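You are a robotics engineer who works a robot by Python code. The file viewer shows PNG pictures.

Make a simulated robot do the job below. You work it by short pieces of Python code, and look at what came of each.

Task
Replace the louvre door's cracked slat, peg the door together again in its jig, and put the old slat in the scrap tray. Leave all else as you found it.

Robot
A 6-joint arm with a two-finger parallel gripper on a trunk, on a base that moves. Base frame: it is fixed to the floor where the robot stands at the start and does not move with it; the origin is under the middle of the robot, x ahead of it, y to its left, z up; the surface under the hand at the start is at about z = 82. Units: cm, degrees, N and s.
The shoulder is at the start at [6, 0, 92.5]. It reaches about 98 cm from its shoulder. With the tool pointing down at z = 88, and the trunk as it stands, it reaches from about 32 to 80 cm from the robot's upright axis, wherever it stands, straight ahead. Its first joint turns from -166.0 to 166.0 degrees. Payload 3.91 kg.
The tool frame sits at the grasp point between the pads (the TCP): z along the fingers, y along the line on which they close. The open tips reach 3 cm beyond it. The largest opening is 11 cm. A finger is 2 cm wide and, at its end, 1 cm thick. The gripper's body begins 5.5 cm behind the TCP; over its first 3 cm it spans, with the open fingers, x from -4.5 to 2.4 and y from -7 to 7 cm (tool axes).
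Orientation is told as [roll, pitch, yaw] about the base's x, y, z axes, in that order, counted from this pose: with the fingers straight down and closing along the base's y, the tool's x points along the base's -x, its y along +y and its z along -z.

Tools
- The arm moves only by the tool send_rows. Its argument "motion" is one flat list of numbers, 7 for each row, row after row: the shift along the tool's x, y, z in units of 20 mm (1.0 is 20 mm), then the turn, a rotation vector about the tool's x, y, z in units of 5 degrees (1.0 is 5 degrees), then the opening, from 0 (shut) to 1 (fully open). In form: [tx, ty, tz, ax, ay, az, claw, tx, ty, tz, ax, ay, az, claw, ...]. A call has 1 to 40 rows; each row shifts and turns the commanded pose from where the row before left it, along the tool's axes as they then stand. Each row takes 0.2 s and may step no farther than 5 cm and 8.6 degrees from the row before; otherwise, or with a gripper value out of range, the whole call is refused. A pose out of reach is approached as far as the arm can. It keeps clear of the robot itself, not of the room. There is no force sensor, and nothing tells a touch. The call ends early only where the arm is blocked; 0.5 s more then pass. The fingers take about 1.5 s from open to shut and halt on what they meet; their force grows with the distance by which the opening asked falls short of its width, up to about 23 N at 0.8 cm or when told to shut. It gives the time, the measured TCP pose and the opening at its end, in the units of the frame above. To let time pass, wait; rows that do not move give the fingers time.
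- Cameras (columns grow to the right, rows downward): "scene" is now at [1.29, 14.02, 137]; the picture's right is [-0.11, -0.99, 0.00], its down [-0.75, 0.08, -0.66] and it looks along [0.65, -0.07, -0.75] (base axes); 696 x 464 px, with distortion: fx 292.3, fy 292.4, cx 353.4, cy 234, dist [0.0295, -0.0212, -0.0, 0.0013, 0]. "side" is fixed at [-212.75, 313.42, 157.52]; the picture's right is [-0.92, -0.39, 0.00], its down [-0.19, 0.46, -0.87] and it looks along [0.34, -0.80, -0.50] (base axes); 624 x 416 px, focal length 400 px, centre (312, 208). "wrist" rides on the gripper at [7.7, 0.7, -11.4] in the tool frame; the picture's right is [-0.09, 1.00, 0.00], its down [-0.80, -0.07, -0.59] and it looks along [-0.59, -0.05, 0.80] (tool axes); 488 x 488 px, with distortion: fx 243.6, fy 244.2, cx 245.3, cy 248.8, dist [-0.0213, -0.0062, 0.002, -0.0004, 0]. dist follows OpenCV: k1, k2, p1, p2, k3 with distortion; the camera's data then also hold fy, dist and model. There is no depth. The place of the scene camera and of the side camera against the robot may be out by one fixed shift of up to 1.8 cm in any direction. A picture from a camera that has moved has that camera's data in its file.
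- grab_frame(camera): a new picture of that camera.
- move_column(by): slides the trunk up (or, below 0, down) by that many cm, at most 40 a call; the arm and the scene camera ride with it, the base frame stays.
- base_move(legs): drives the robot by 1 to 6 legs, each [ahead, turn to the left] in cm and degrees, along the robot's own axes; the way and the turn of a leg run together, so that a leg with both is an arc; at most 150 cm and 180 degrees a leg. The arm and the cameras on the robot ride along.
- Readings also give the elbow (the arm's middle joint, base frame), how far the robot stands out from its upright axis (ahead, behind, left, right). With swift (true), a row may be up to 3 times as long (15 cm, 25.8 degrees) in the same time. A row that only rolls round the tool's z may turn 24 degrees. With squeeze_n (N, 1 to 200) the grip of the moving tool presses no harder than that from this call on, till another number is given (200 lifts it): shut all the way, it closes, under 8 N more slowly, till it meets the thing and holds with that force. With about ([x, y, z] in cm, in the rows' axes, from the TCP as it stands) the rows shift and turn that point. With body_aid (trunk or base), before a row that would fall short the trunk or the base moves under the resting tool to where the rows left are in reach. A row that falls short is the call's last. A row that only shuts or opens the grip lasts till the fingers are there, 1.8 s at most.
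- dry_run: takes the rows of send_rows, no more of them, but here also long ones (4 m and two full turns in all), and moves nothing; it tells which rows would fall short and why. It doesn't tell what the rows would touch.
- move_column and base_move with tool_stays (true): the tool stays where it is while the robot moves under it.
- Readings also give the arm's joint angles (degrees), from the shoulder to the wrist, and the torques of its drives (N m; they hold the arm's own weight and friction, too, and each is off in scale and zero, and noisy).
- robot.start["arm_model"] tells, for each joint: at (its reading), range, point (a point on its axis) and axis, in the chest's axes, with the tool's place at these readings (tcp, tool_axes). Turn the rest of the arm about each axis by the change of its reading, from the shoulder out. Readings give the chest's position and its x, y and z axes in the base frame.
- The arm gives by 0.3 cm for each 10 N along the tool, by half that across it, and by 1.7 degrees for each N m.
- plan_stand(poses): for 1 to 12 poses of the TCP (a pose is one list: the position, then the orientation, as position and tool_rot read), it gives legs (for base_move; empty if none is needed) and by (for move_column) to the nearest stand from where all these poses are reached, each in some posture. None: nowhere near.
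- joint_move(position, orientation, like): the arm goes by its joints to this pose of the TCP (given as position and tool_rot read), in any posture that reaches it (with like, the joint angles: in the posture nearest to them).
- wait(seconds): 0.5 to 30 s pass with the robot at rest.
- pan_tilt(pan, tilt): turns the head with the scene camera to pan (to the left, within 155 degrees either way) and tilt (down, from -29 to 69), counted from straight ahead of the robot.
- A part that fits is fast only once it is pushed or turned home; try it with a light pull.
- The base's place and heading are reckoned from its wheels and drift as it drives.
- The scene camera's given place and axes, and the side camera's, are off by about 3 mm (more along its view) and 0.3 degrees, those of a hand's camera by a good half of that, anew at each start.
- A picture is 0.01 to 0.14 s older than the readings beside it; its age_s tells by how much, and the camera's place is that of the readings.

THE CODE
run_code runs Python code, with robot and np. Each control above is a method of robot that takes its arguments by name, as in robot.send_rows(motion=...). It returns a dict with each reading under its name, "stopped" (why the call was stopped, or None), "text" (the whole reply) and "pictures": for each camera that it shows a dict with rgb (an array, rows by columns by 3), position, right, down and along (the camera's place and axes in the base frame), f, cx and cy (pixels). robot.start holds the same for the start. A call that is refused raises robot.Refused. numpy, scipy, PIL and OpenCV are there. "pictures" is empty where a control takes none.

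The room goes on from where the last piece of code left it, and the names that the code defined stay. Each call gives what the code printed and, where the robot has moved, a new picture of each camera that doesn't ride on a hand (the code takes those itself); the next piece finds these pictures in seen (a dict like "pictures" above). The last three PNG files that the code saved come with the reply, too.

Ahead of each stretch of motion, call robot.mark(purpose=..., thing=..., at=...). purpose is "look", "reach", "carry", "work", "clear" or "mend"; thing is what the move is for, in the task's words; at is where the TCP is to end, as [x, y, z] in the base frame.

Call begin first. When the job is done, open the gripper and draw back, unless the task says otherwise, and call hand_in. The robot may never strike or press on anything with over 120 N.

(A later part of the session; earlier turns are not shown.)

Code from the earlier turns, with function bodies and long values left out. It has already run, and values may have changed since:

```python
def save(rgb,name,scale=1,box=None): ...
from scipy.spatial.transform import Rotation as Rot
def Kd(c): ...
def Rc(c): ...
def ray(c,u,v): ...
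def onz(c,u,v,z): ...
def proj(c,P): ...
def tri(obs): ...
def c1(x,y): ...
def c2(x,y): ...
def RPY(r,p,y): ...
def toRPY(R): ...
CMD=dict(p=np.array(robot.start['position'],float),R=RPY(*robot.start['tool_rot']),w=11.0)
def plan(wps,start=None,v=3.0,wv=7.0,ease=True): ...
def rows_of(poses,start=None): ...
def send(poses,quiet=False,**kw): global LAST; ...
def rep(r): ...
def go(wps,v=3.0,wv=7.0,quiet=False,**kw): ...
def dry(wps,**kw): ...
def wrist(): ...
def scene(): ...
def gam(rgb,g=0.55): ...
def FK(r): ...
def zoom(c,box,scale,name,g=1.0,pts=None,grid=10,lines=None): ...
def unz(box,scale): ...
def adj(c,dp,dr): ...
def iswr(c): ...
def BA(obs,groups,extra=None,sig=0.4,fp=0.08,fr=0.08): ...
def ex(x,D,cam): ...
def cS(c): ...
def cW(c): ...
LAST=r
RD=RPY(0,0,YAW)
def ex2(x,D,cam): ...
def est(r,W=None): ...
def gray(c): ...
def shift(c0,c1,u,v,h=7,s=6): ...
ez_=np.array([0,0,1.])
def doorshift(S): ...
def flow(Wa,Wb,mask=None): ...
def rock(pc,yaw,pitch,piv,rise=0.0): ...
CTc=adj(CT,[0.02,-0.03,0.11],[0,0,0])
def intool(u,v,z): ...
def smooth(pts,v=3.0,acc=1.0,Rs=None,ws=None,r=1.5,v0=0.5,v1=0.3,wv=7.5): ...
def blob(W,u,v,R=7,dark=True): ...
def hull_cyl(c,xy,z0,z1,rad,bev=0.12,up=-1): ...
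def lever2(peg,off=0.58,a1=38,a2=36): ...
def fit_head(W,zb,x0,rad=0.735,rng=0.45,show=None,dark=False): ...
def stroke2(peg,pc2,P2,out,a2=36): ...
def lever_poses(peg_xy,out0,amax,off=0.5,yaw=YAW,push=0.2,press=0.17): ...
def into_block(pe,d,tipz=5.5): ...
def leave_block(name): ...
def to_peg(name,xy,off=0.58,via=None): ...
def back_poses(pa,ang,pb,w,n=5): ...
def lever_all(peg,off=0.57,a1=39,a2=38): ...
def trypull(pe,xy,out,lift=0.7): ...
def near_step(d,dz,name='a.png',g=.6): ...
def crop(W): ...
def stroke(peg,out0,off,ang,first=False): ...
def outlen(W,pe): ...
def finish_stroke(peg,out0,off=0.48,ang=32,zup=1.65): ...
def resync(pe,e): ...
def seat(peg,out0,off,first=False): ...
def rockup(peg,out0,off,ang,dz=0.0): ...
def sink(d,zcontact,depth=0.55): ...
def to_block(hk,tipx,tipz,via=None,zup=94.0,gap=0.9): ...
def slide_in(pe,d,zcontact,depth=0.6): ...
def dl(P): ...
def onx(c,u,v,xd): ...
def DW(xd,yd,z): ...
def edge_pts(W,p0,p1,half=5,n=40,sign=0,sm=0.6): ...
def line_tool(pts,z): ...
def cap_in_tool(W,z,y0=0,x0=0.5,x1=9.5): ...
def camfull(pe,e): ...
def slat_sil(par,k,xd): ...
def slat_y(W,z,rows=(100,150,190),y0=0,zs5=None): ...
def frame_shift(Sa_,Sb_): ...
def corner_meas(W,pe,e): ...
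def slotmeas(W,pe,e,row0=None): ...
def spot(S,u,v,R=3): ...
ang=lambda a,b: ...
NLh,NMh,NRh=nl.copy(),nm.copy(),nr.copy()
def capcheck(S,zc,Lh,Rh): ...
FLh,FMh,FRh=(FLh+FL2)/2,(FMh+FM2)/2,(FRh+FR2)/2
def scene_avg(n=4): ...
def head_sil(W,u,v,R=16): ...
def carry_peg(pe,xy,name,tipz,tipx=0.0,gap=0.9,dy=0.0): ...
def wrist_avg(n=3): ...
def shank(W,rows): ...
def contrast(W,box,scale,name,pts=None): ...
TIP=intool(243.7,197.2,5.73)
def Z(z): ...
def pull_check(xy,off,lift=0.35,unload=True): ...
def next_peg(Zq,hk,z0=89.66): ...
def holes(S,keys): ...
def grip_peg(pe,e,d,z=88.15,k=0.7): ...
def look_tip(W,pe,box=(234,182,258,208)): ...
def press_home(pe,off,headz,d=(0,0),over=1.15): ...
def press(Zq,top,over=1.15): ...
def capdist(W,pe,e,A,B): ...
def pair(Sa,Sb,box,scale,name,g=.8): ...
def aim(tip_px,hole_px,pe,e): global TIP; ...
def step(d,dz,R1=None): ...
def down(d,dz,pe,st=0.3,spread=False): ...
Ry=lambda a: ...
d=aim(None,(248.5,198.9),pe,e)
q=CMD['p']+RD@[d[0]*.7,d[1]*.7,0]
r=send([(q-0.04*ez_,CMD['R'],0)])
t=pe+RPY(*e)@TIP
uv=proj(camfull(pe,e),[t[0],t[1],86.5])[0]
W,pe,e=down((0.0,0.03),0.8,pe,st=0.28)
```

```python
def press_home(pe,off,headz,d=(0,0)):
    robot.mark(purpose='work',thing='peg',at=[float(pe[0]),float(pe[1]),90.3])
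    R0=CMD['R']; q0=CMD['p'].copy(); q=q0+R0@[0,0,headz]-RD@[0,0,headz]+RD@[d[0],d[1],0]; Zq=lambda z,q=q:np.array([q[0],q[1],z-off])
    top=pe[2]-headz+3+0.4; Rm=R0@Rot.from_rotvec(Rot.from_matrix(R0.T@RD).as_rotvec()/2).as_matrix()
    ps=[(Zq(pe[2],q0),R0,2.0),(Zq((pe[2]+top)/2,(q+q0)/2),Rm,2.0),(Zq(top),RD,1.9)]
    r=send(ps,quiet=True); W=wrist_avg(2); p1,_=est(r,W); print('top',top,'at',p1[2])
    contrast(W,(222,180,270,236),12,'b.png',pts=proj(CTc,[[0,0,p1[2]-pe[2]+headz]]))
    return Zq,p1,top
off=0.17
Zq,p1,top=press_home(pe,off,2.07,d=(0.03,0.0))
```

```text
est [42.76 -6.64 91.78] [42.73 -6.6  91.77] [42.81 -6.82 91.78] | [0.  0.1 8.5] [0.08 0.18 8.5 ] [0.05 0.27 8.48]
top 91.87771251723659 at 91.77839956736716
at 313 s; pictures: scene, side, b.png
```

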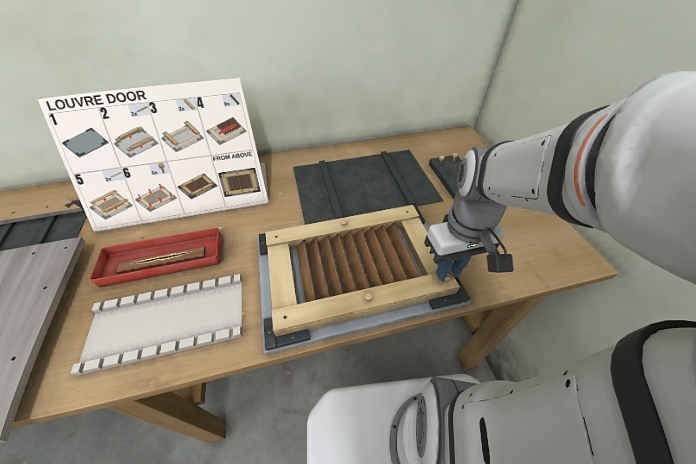

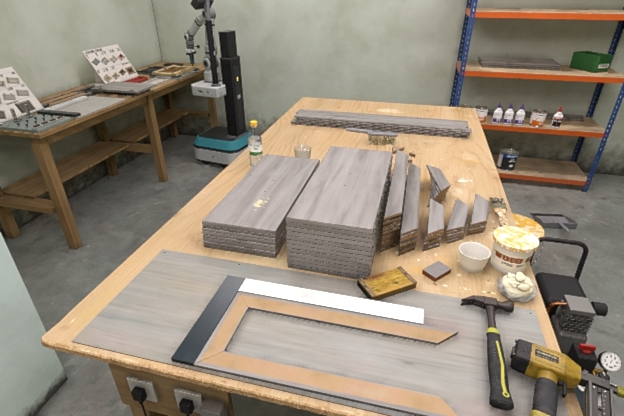

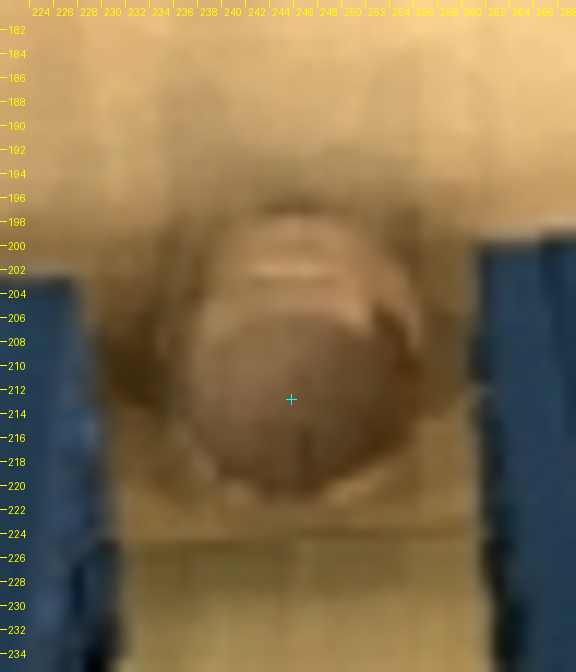

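```python
W,pe,e=press(Zq,top)
save(gam(W['rgb'],.9),'b.png',2)
```

```text
t 315.0 pos [42.69, -6.67, 90.45] err [-0.01 -0.1   1.47] rot [0.1, -0.1, 8.5] cmd [0.  0.  8.4] w 0.01 tq [0.02, 3.02, -0.43, 2.18, -0.28, -0.63, 0.1]
  est [42.69 -6.67 90.45] [42.68 -6.56 90.31] [42.71 -6.61 90.28] | [ 0.1 -0.1  8.5] [ 0.07 -0.03  8.53] [ 0.08 -0.04  8.44]
tips stop at 87.35 (home 87.3)
at 315 s; pictures: scene, side, a.png, b.png
```

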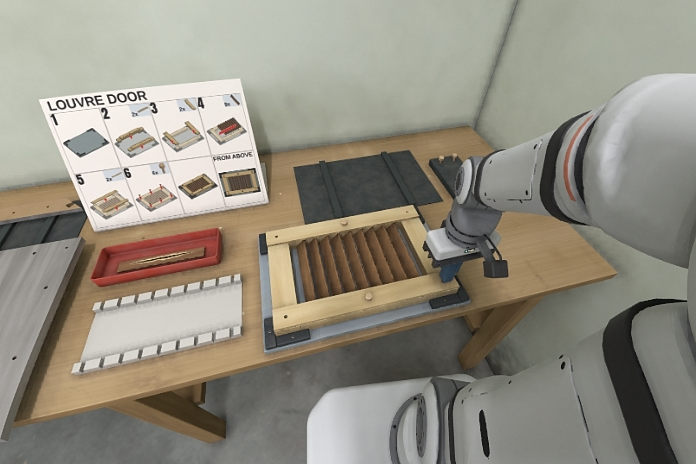

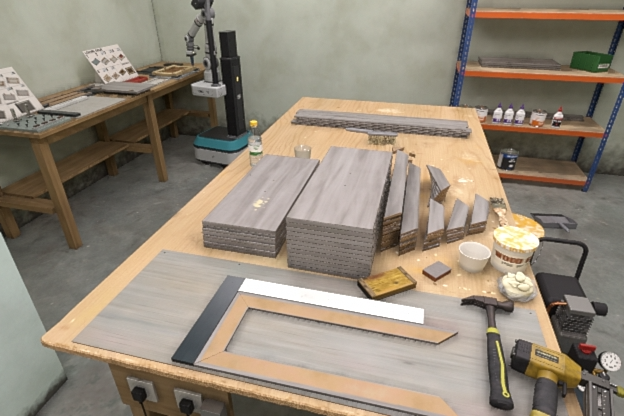

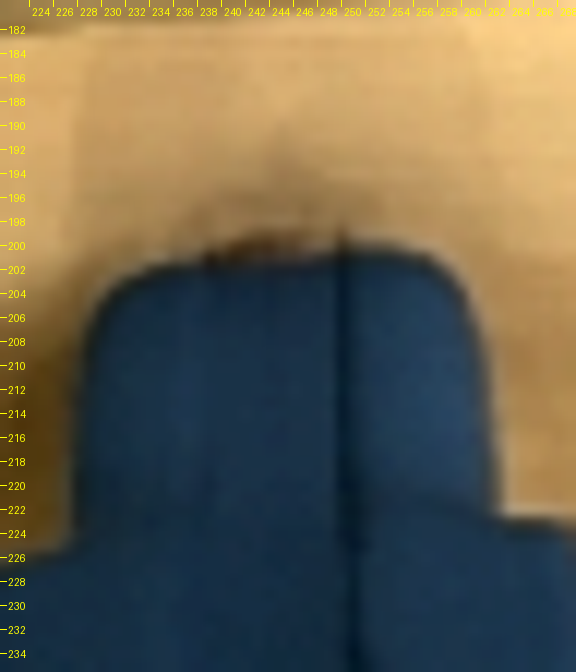

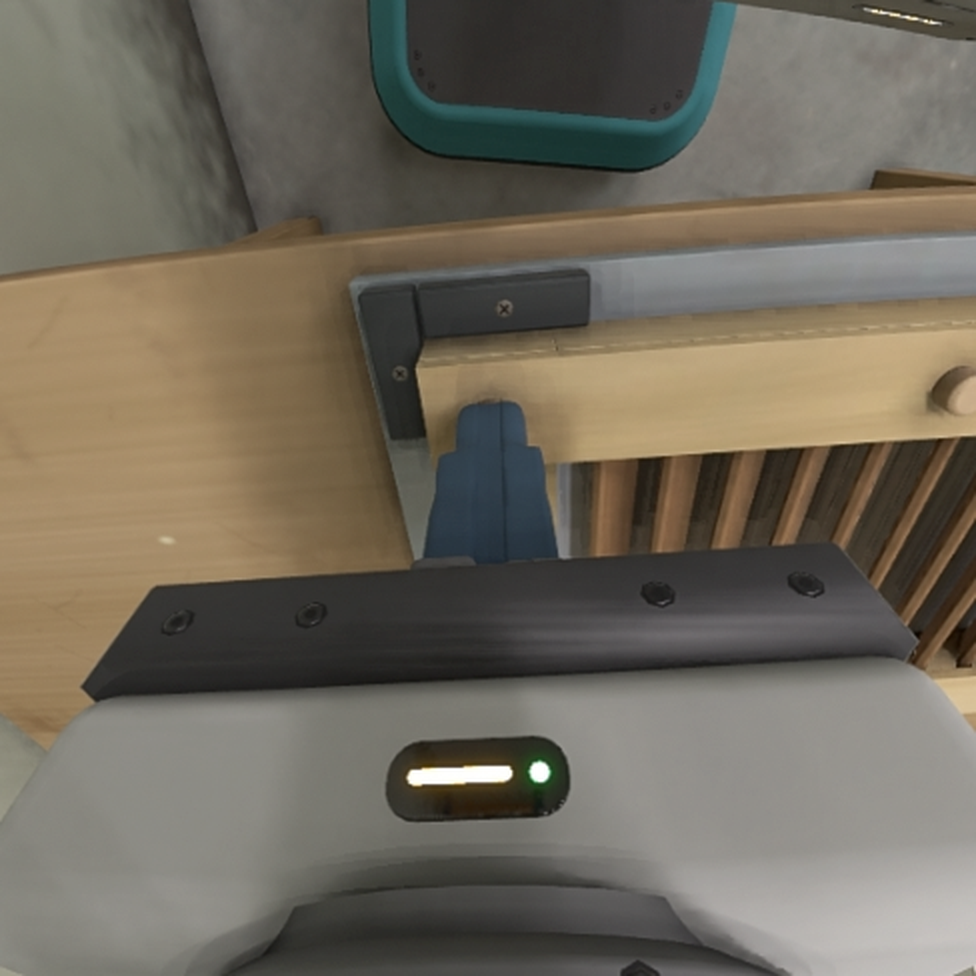

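```python
xy=(CMD['p']+RD@[0,-0.03,0])[:2]; off=0.1
Zq,Sa,Sb=pull_check(xy,off,lift=0.28)
for n,P in dict(FL=FLh,NL=NLh,NM=NMh).items(): print(n,shift(Sa,Sb,*proj(cS(Sa),[*P[:2],86.5])[0],h=5,s=3))
```

```text
est [42.71 -6.56 89.81] [42.82 -6.67 89.72] [42.67 -6.8  89.67] | [0.2 0.2 8.5] [0.19 0.24 8.63] [0.31 0.35 8.47]
t 317.7 pos [42.74, -6.59, 89.82] err [ 0.04  0.01 -0.04] rot [0.3, 0.3, 8.5] cmd [0.  0.  8.4] w 1.35 tq [0.14, -4.88, -0.3, -8.98, -0.07, -0.15, 0.06]
  est [42.74 -6.59 89.82] [42.9  -6.71 89.77] [42.82 -6.64 89.75] | [0.3 0.3 8.5] [0.3  0.3  8.67] [0.49 0.37 8.54]
hand rose 0.05 torque change [ 0.  -0.8 -0.3 -0.9 -0.1 -0.2 -0. ]
head in hand (array([-0.12,  0.12]), 0.99)  cap vs hand [array([ 0.12, -0.12]), array([-0.5,  0. ])]
FL (array([0.12, 0.  ]), 0.99)
NL (array([ 0.12, -0.12]), 1.0)
NM (array([ 0.25, -0.12]), 0.95)
at 318 s; pictures: scene, side, a.png
```

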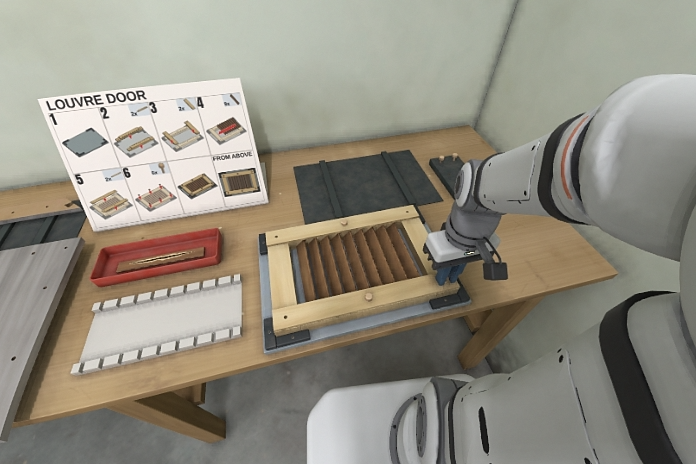

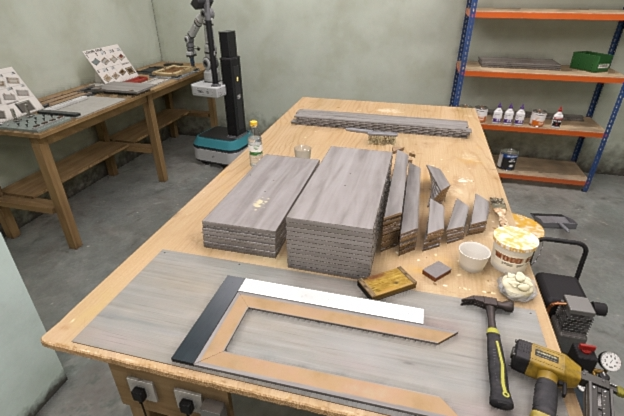

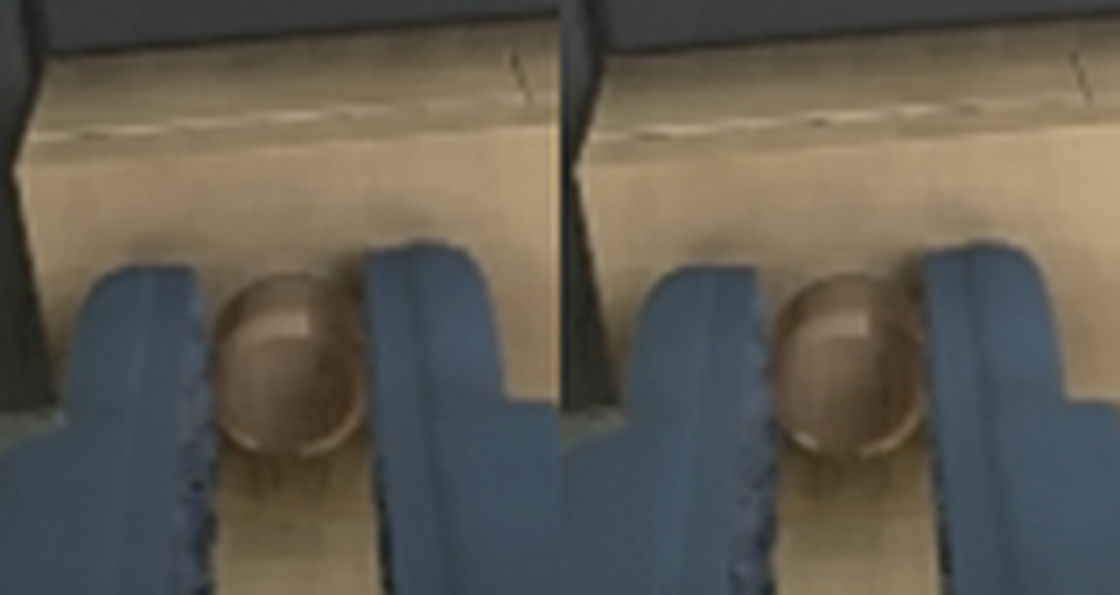

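```python
W,pe,e,hx=next_peg(Zq,'h4')
S=scene_avg(); holes(S,['FL','FR','NL'])
zoom(S,(255,195,475,345),6,'c.png',g=.9,grid=20)
```

```text
est [42.75 -6.64 89.63] [42.87 -6.73 89.63] | [0.2 0.2 8.5] [0.19 0.24 8.53]
t 321.9 pos [79.02, -24.68, 90.31] err [-0.18  0.01  0.21] rot [-0.1, -0.1, 8.5] cmd [0.  0.  8.4] w 2.38 tq [-0.01, -19.39, -0.3, -9.68, -0.06, -0.12, 0.03]
  est [ 79.02 -24.68  90.31] [ 79.19 -24.62  90.41] [ 79.03 -24.68  90.26] | [-0.1 -0.1  8.5] [-0.13 -0.04  8.63] [-0.15 -0.01  8.61]
head [244.41 206.86] (np.float64(20.166666666666668), np.float64(23.166666666666668)) [-0.19 -0.12  4.58] [ 79.29 -24.76  85.75]
cap hole minus frame hole {'FL': array([-0.04,  0.05]), 'FR': array([0.12, 0.07]), 'NL': array([ 0.1 , -0.08])}
at 322 s; pictures: scene, side, a.png, c.png
```

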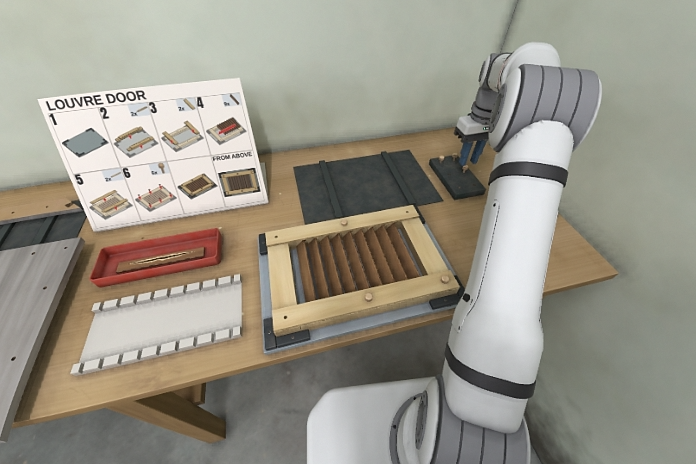

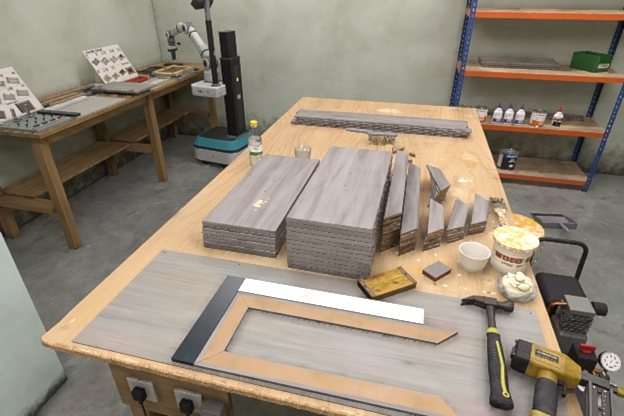

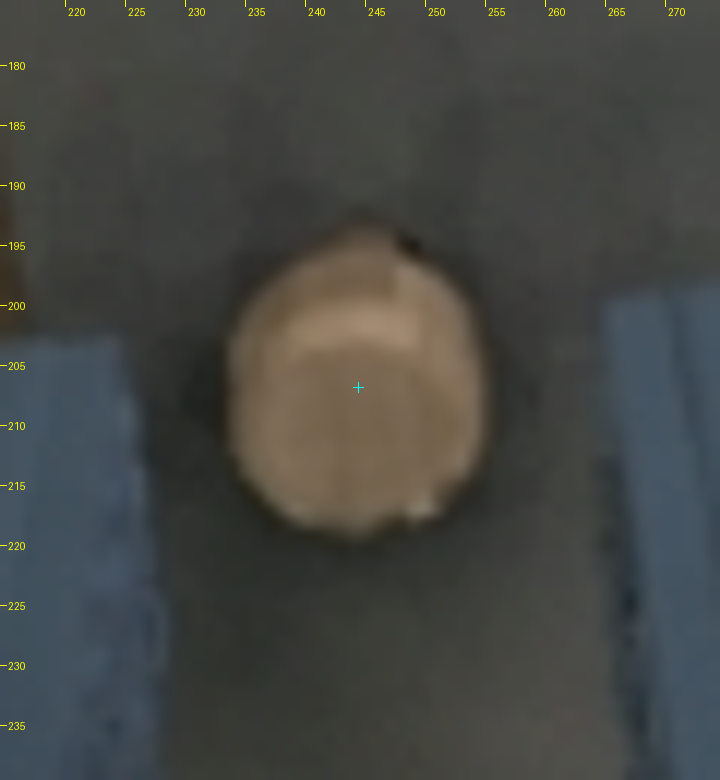

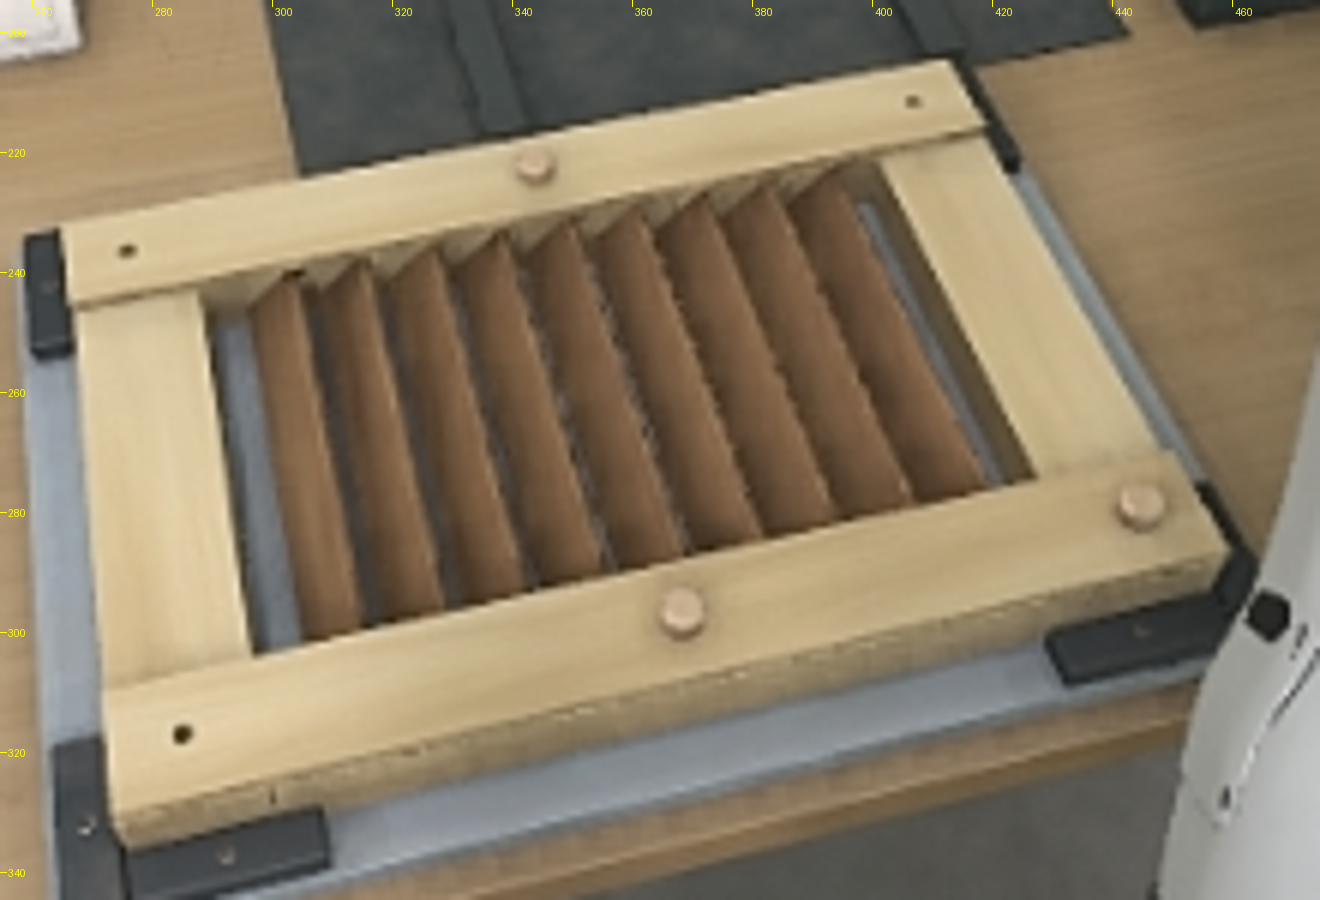

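```python
W,pe,e=grip_peg(pe,e,(-0.19,-0.1))
TIPZ=pe[2]-86.15+3.5; print(TIPZ)
assert 1.2<LAST['width']<1.5
resync(pe,e)
W,pe,e=carry_peg(pe,(62.6,-3.85),'peg',TIPZ,tipx=0.0,gap=1.0)
W=wrist_avg(); look_tip(W,pe,(234,184,258,210))
```

```text
est [ 79.2  -24.79  88.11] [ 79.45 -24.72  88.26] [ 79.21 -24.99  88.15] | [-0.1 -0.1  8.5] [-0.18 -0.13  8.64] [-0.08 -0.01  8.52]
head before shutting [246.01 219.42] [-0.    0.01  2.42]
t 324.0 pos [79.22, -24.79, 88.09] err [-0.12 -0.05  0.17] rot [-0.1, -0.1, 8.5] cmd [0.  0.  8.4] w 1.36 tq [0.32, -19.5, -0.15, -9.72, -0.04, -0.06, 0.05]
  est [ 79.22 -24.79  88.09] [ 79.48 -24.73  88.21] [ 79.24 -24.99  88.13] | [-0.1 -0.1  8.5] [-0.18 -0.13  8.64] [-0.08  0.    8.52]
5.492740873282244
t 327.3 pos [62.68, -3.72, 92.73] err [ 0.08  0.13 -0.26] rot [-0.2, -0.1, 8.1] cmd [0.  0.  8.4] w 1.36 tq [0.22, -11.44, -0.22, -9.39, -0.12, 0.02, 0.05]
  est [62.68 -3.72 92.73] [62.76 -3.77 92.84] [62.58 -3.82 92.84] | [-0.2 -0.1  8.1] [-0.16  0.03  8.11] [-0.09  0.08  8.02]
gap 0.81
at 327 s; pictures: scene, side, b.png, a.png
```

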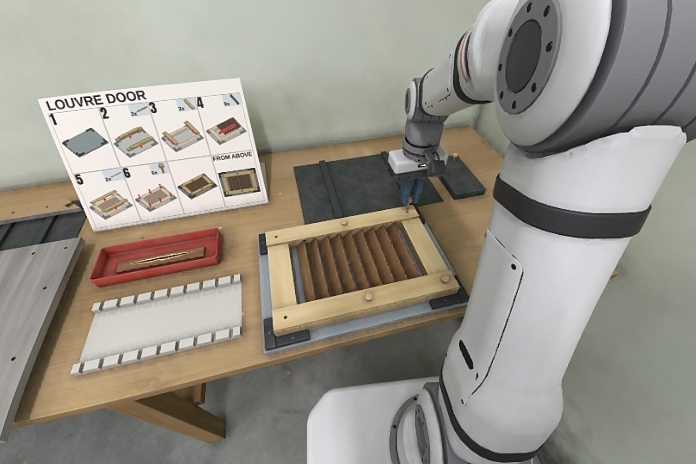

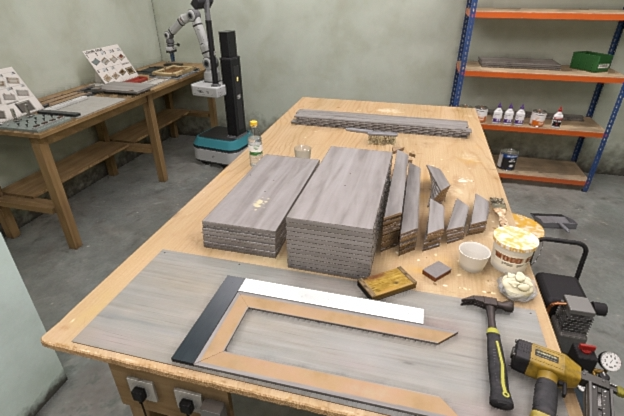

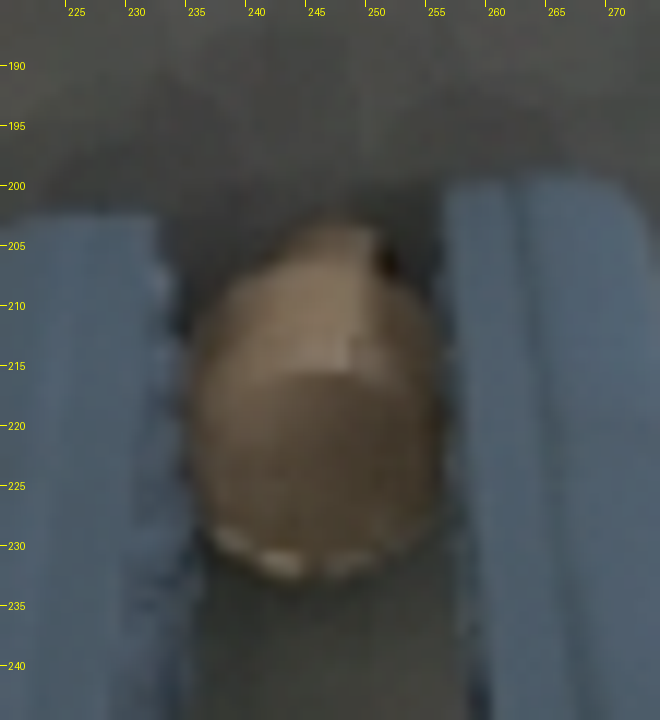

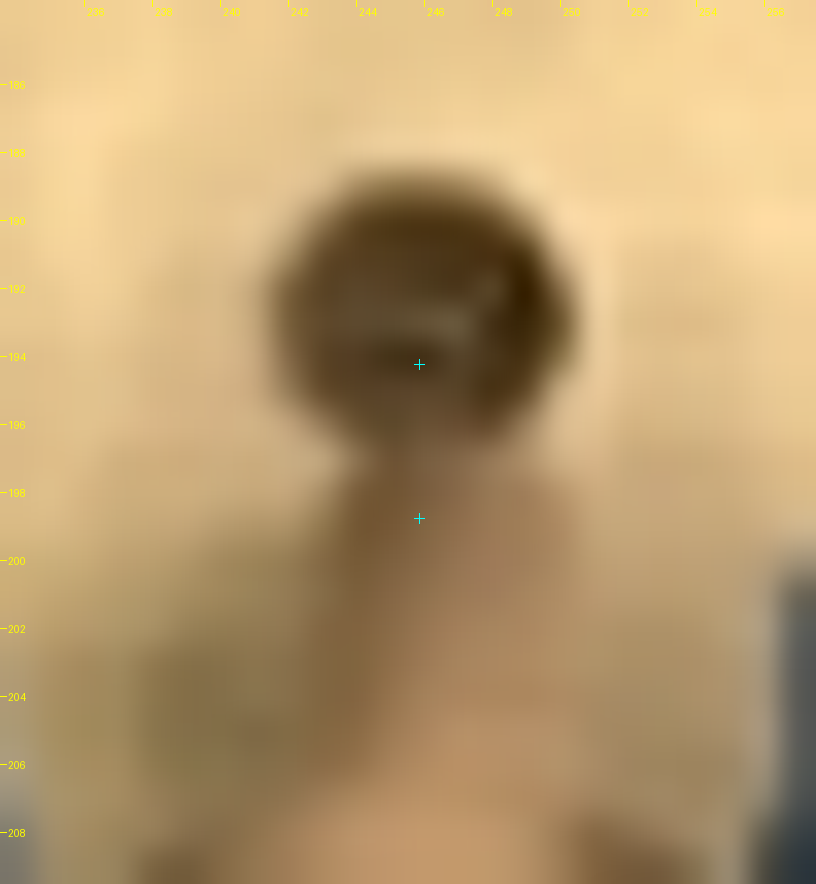

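```python
d=aim((246.8,199.9),(245.9,192.7),pe,e)
W,pe,e=step(d*0.75,0.55)
```

```text
tip [-0.1   0.06  5.49] hole [62.55 -3.79 86.5 ] d [ 0.22 -0.05] gap 0.81
t 327.9 pos [62.54, -3.79, 92.23] err [ 0.1   0.12 -0.21] rot [-0.2, -0.2, 8.1] cmd [0.  0.  8.4] w 1.36 tq [0.48, -11.25, -0.26, -8.73, -0.07, -0.06, 0.03]
  est [62.54 -3.79 92.23] [62.58 -3.84 92.38] [62.52 -4.03 92.32] | [-0.2 -0.2  8.1] [-0.2  -0.16  8.11] [-0.19  0.06  8.07]
gap 0.32
under the tip [246.8  198.06]
at 328 s; pictures: scene, side, a.png
```

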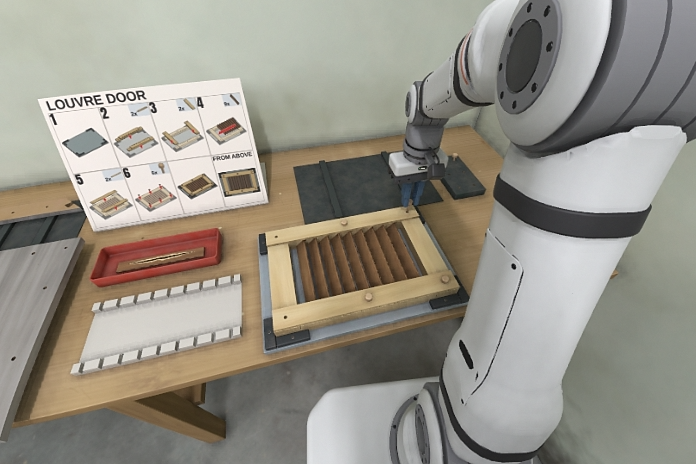

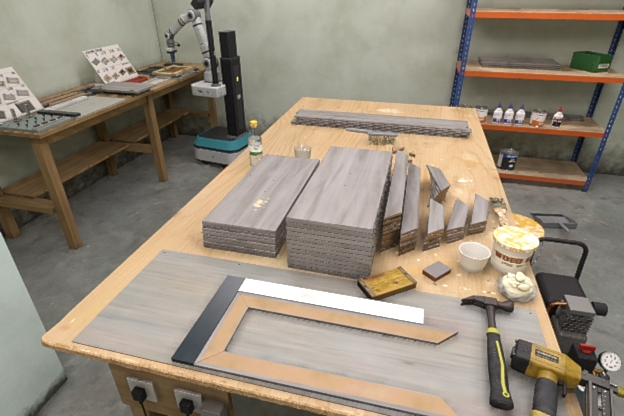

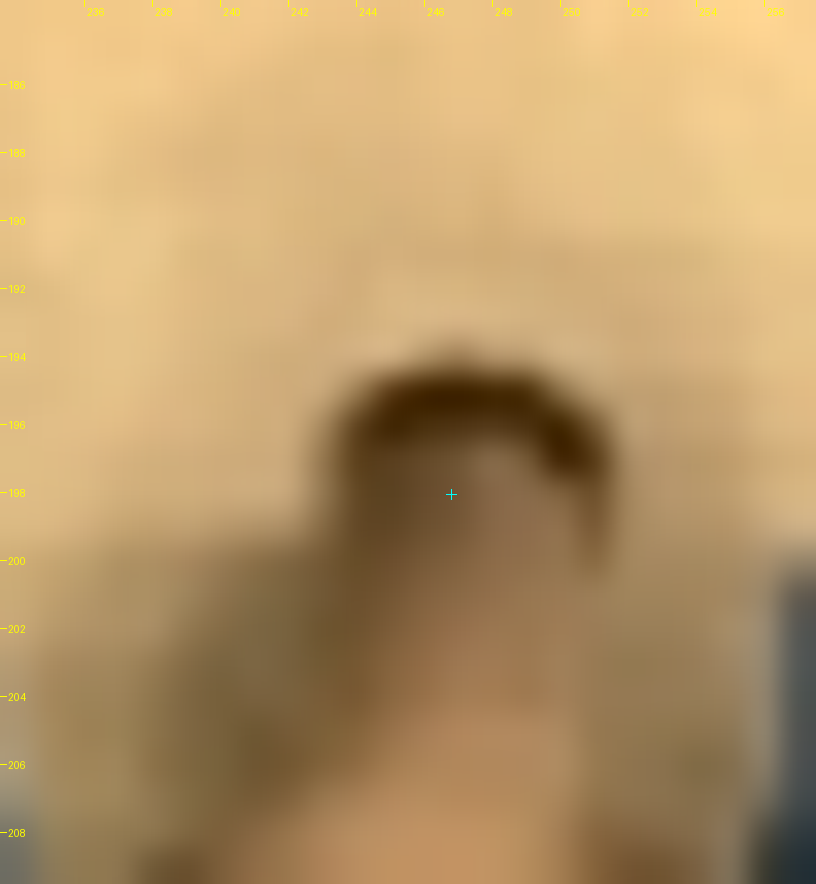

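```python
q=CMD['p'].copy()
ps=[(q+RD@[a,b,z],RD,0) for a,b,z in ((0,0,.25),(0,0,.5),(.03,-.01,.72),(.04,-.02,.95),(.04,-.02,1.2),(.04,-.02,1.4))]
r=send(ps); W=wrist_avg(); p2,e2=est(r,W); print('sank',pe[2]-p2[2],'depth',86.5-(p2+RPY(*e2)@TIP)[2]); pe,e=p2,e2
contrast(W,(228,184,264,236),16,'a.png')
```

```text
t 329.4 pos [62.39, -3.85, 90.88] err [-0.01  0.09 -0.16] rot [-0.2, -0.2, 8.1] cmd [0.  0.  8.4] w 1.36 tq [0.42, -10.29, -0.09, -7.74, -0.13, -0.1, 0.05]
  est [62.39 -3.85 90.88] [62.58 -3.83 90.96] [62.31 -3.86 90.92] | [-0.2 -0.2  8.1] [-0.18 -0.07  8.12] [-0.07  0.07  8.09]
sank 1.3907211099164414 depth 1.0721206496145328
at 329 s; pictures: scene, side, a.png
```

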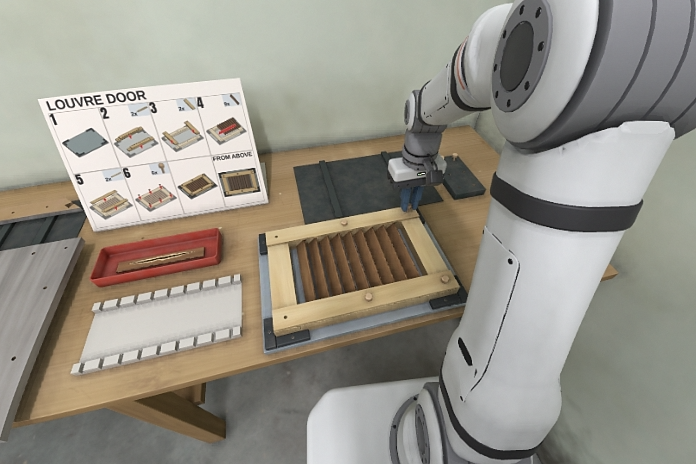

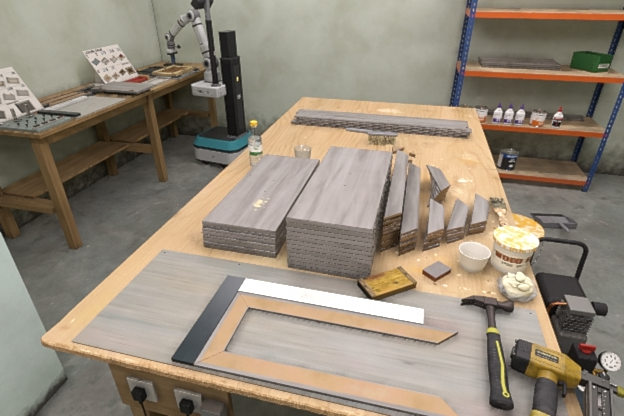

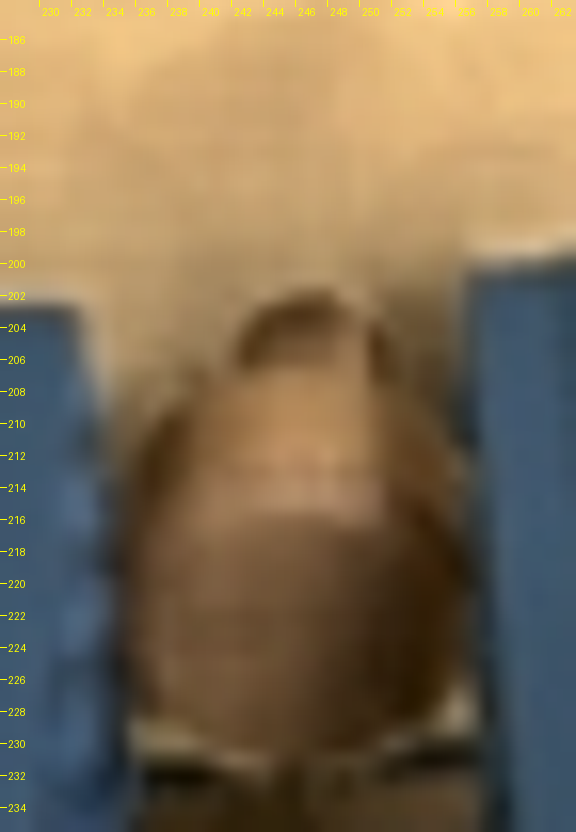

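```python
W,pe,e=down((-0.03,0.03),0.6,pe,st=0.3,spread=True)
off=-0.18
Zq,p1,top=press_home(pe,off,TIPZ-3.5,d=(-0.02,0.02))
```

```text
t 330.2 pos [62.41, -3.78, 90.5] err [-0.02  0.12  0.06] rot [-0.1, -0.1, 8.1] cmd [0.  0.  8.4] w 1.36 tq [0.31, -8.52, -0.17, -6.74, -0.12, -0.38, 0.0]
  est [62.41 -3.78 90.5 ] [62.6  -3.83 90.47] [62.47 -3.9  90.48] | [-0.1 -0.1  8.1] [-0.15  0.03  8.12] [-0.01  0.22  8.05]
sank 0.44 of 0.6  tip depth 1.51
  est [62.63 -3.51 91.93] [62.77 -3.61 91.91] [62.67 -3.69 91.88] | [-0.1 -0.1  8.1] [-0.18 -0.07  8.12] [-0.01  0.11  8.05]
top 91.8892122226112 at 91.90412695934288
at 331 s; pictures: scene, side, a.png, b.png
```

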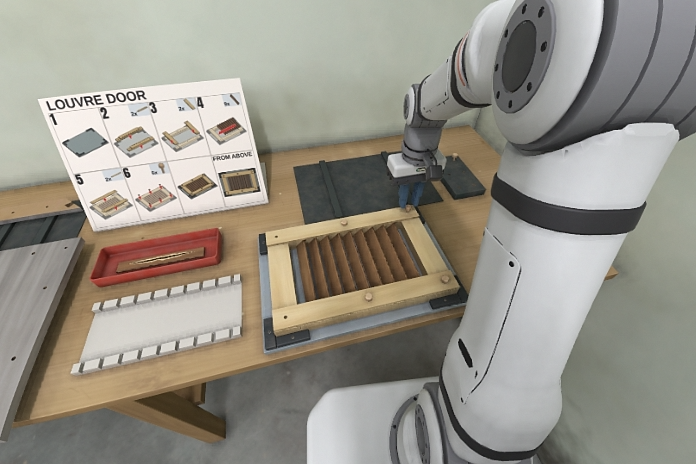

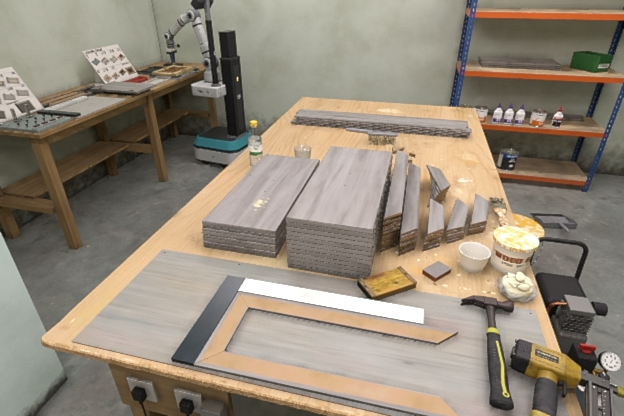

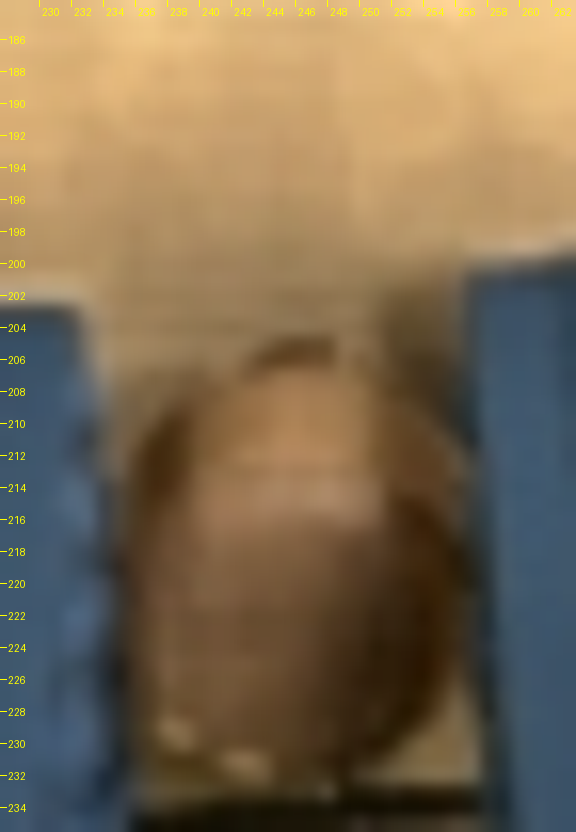

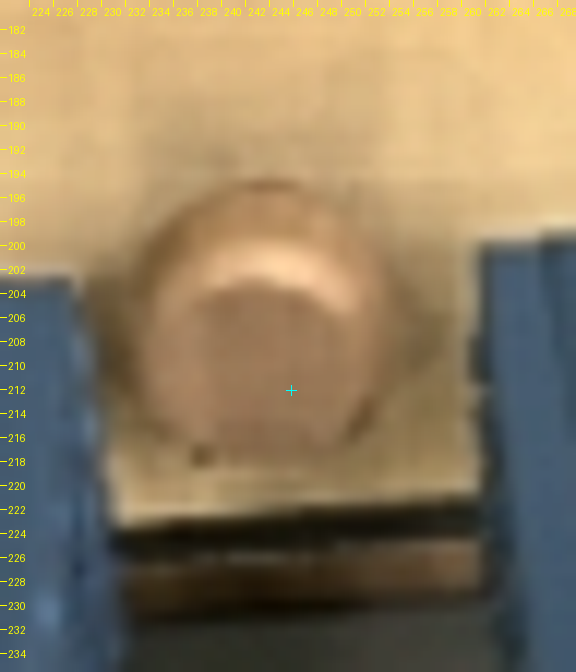

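```python
def shifted(Zq,d):
    dd=RD@[d[0],d[1],0]; return lambda z:Zq(z)+dd
Zq=shifted(Zq,(0.06,-0.12))
W,pe,e=press(Zq,top)
```

```text
t 333.0 pos [62.44, -3.76, 90.37] err [0.04 0.25 1.04] rot [-0.2, -0.6, 8.1] cmd [0.  0.  8.4] w 0.0 tq [1.44, -2.57, -0.23, 0.92, -0.63, -0.16, 0.03]
  est [62.44 -3.76 90.37] [62.4  -3.66 90.35] [62.47 -3.87 90.33] | [-0.2 -0.6  8.1] [-0.09 -0.4   8.2 ] [-0.18 -0.5   8.09]
tips stop at 87.35 (home 87.3)
at 333 s; pictures: scene, side, a.png
```

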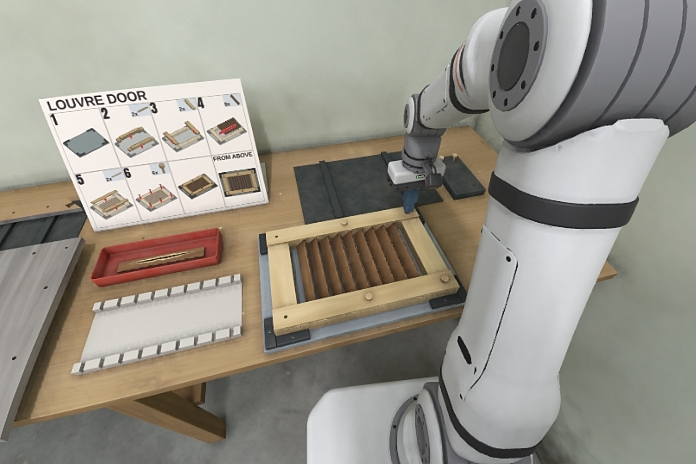

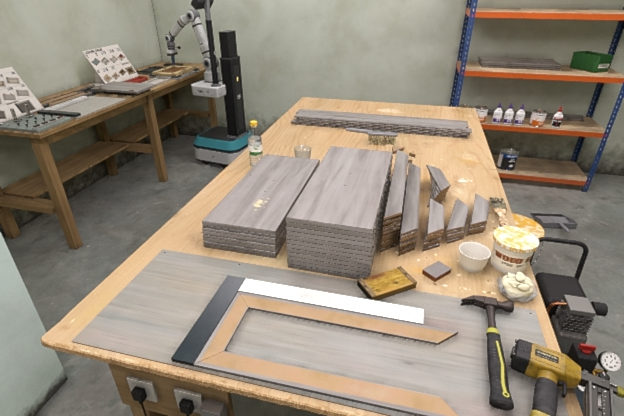

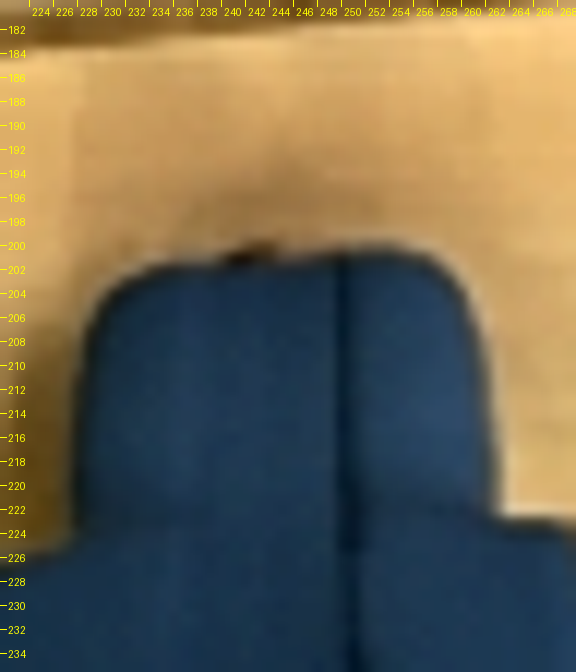

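```python
xy=(CMD['p']+RD@[0,-0.03,0])[:2]
Zq,Sa,Sb=pull_check(xy,off,lift=0.3)
for n,P in dict(FL=FLh,NL=NLh,FM=FMh).items(): print(n,shift(Sa,Sb,*proj(cS(Sa),[*P[:2],86.5])[0],h=5,s=3))
```

```text
est [62.53 -3.81 89.75] [62.48 -3.86 89.72] [62.35 -3.87 89.69] | [ 0.  -0.1  8.1] [-0.02 -0.1   8.2 ] [-0.02 -0.01  8.05]
t 336.0 pos [62.4, -3.81, 89.85] err [-0.01  0.23 -0.31] rot [-0.1, -0.1, 8.1] cmd [0.  0.  8.4] w 1.38 tq [0.52, -12.76, -0.43, -10.81, -0.04, -0.15, 0.02]
  est [62.4  -3.81 89.85] [62.46 -3.86 89.85] [62.35 -3.94 89.92] | [-0.1 -0.1  8.1] [ 0.   -0.01  8.1 ] [0.14 0.11 8.02]
hand rose 0.15 torque change [-0.  -1.  -0.4 -2.1  0.2 -0.1  0. ]
head in hand (array([0.12, 0.  ]), 1.0)  cap vs hand [array([ 0.  , -0.12]), array([ 0.  , -0.12])]
FL (array([0., 0.]), 1.0)
NL (array([0.  , 0.12]), 1.0)
FM (array([-0.25, -0.12]), 0.93)
at 336 s; pictures: scene, side, a.png
```

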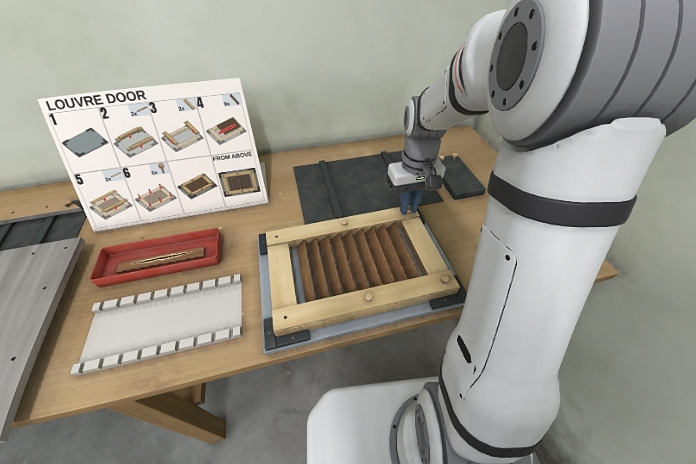

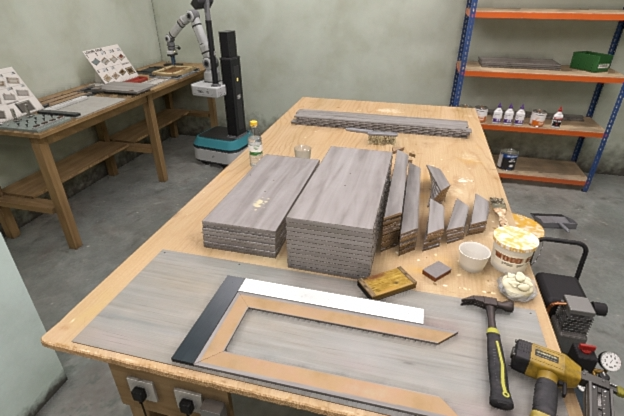

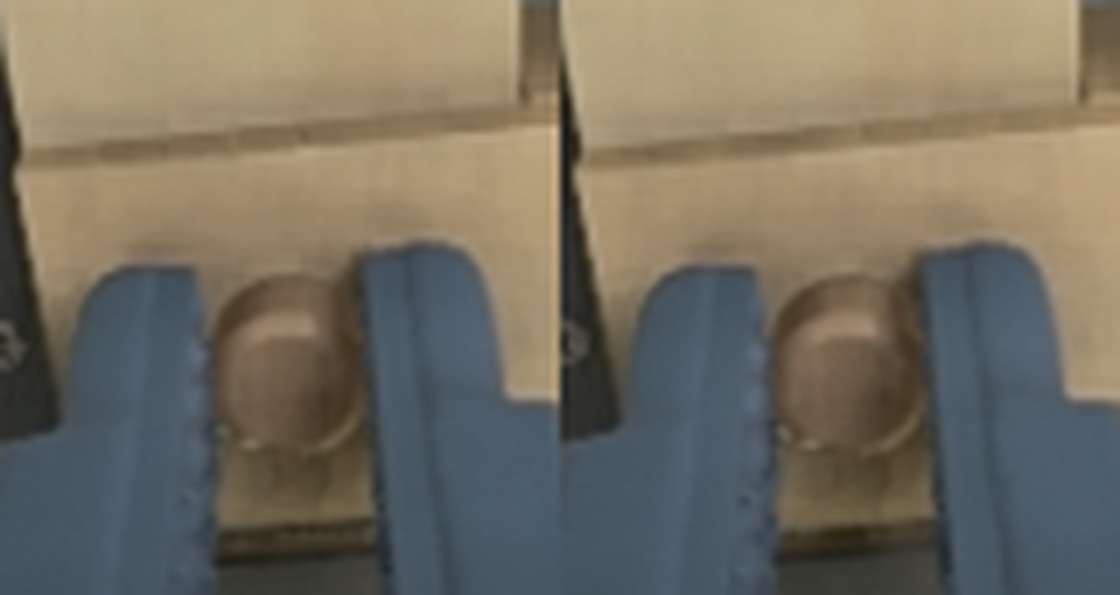

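```python
W,pe,e,hx=next_peg(Zq,'h5',z0=89.62)
S=scene_avg(); holes(S,['FL','NL'])
zoom(S,(255,195,475,345),6,'c.png',g=.9,grid=20)
```

```text
est [62.39 -3.84 89.75] [62.51 -3.88 89.78] | [ 0.  -0.1  8.1] [-0.02 -0.1   8.1 ]
t 339.4 pos [84.77, -19.38, 90.09] err [ 0.17  0.04 -0.01] rot [0.2, 0.2, 8.6] cmd [0.  0.  8.4] w 2.34 tq [0.11, -20.97, -0.29, -9.91, -0.04, -0.1, 0.02]
  est [ 84.77 -19.38  90.09] [ 84.86 -19.5   90.06] [ 84.82 -19.55  89.91] | [0.2 0.2 8.6] [0.13 0.05 8.68] [0.29 0.27 8.66]
head [247.11 202.91] (np.float64(21.0), np.float64(23.5)) [0.25 0.11 4.27] [ 84.54 -19.39  85.75]
cap hole minus frame hole {'FL': array([-0.04, -0.09]), 'NL': array([ 0.1, -0.1])}
at 339 s; pictures: scene, side, a.png, c.png
```

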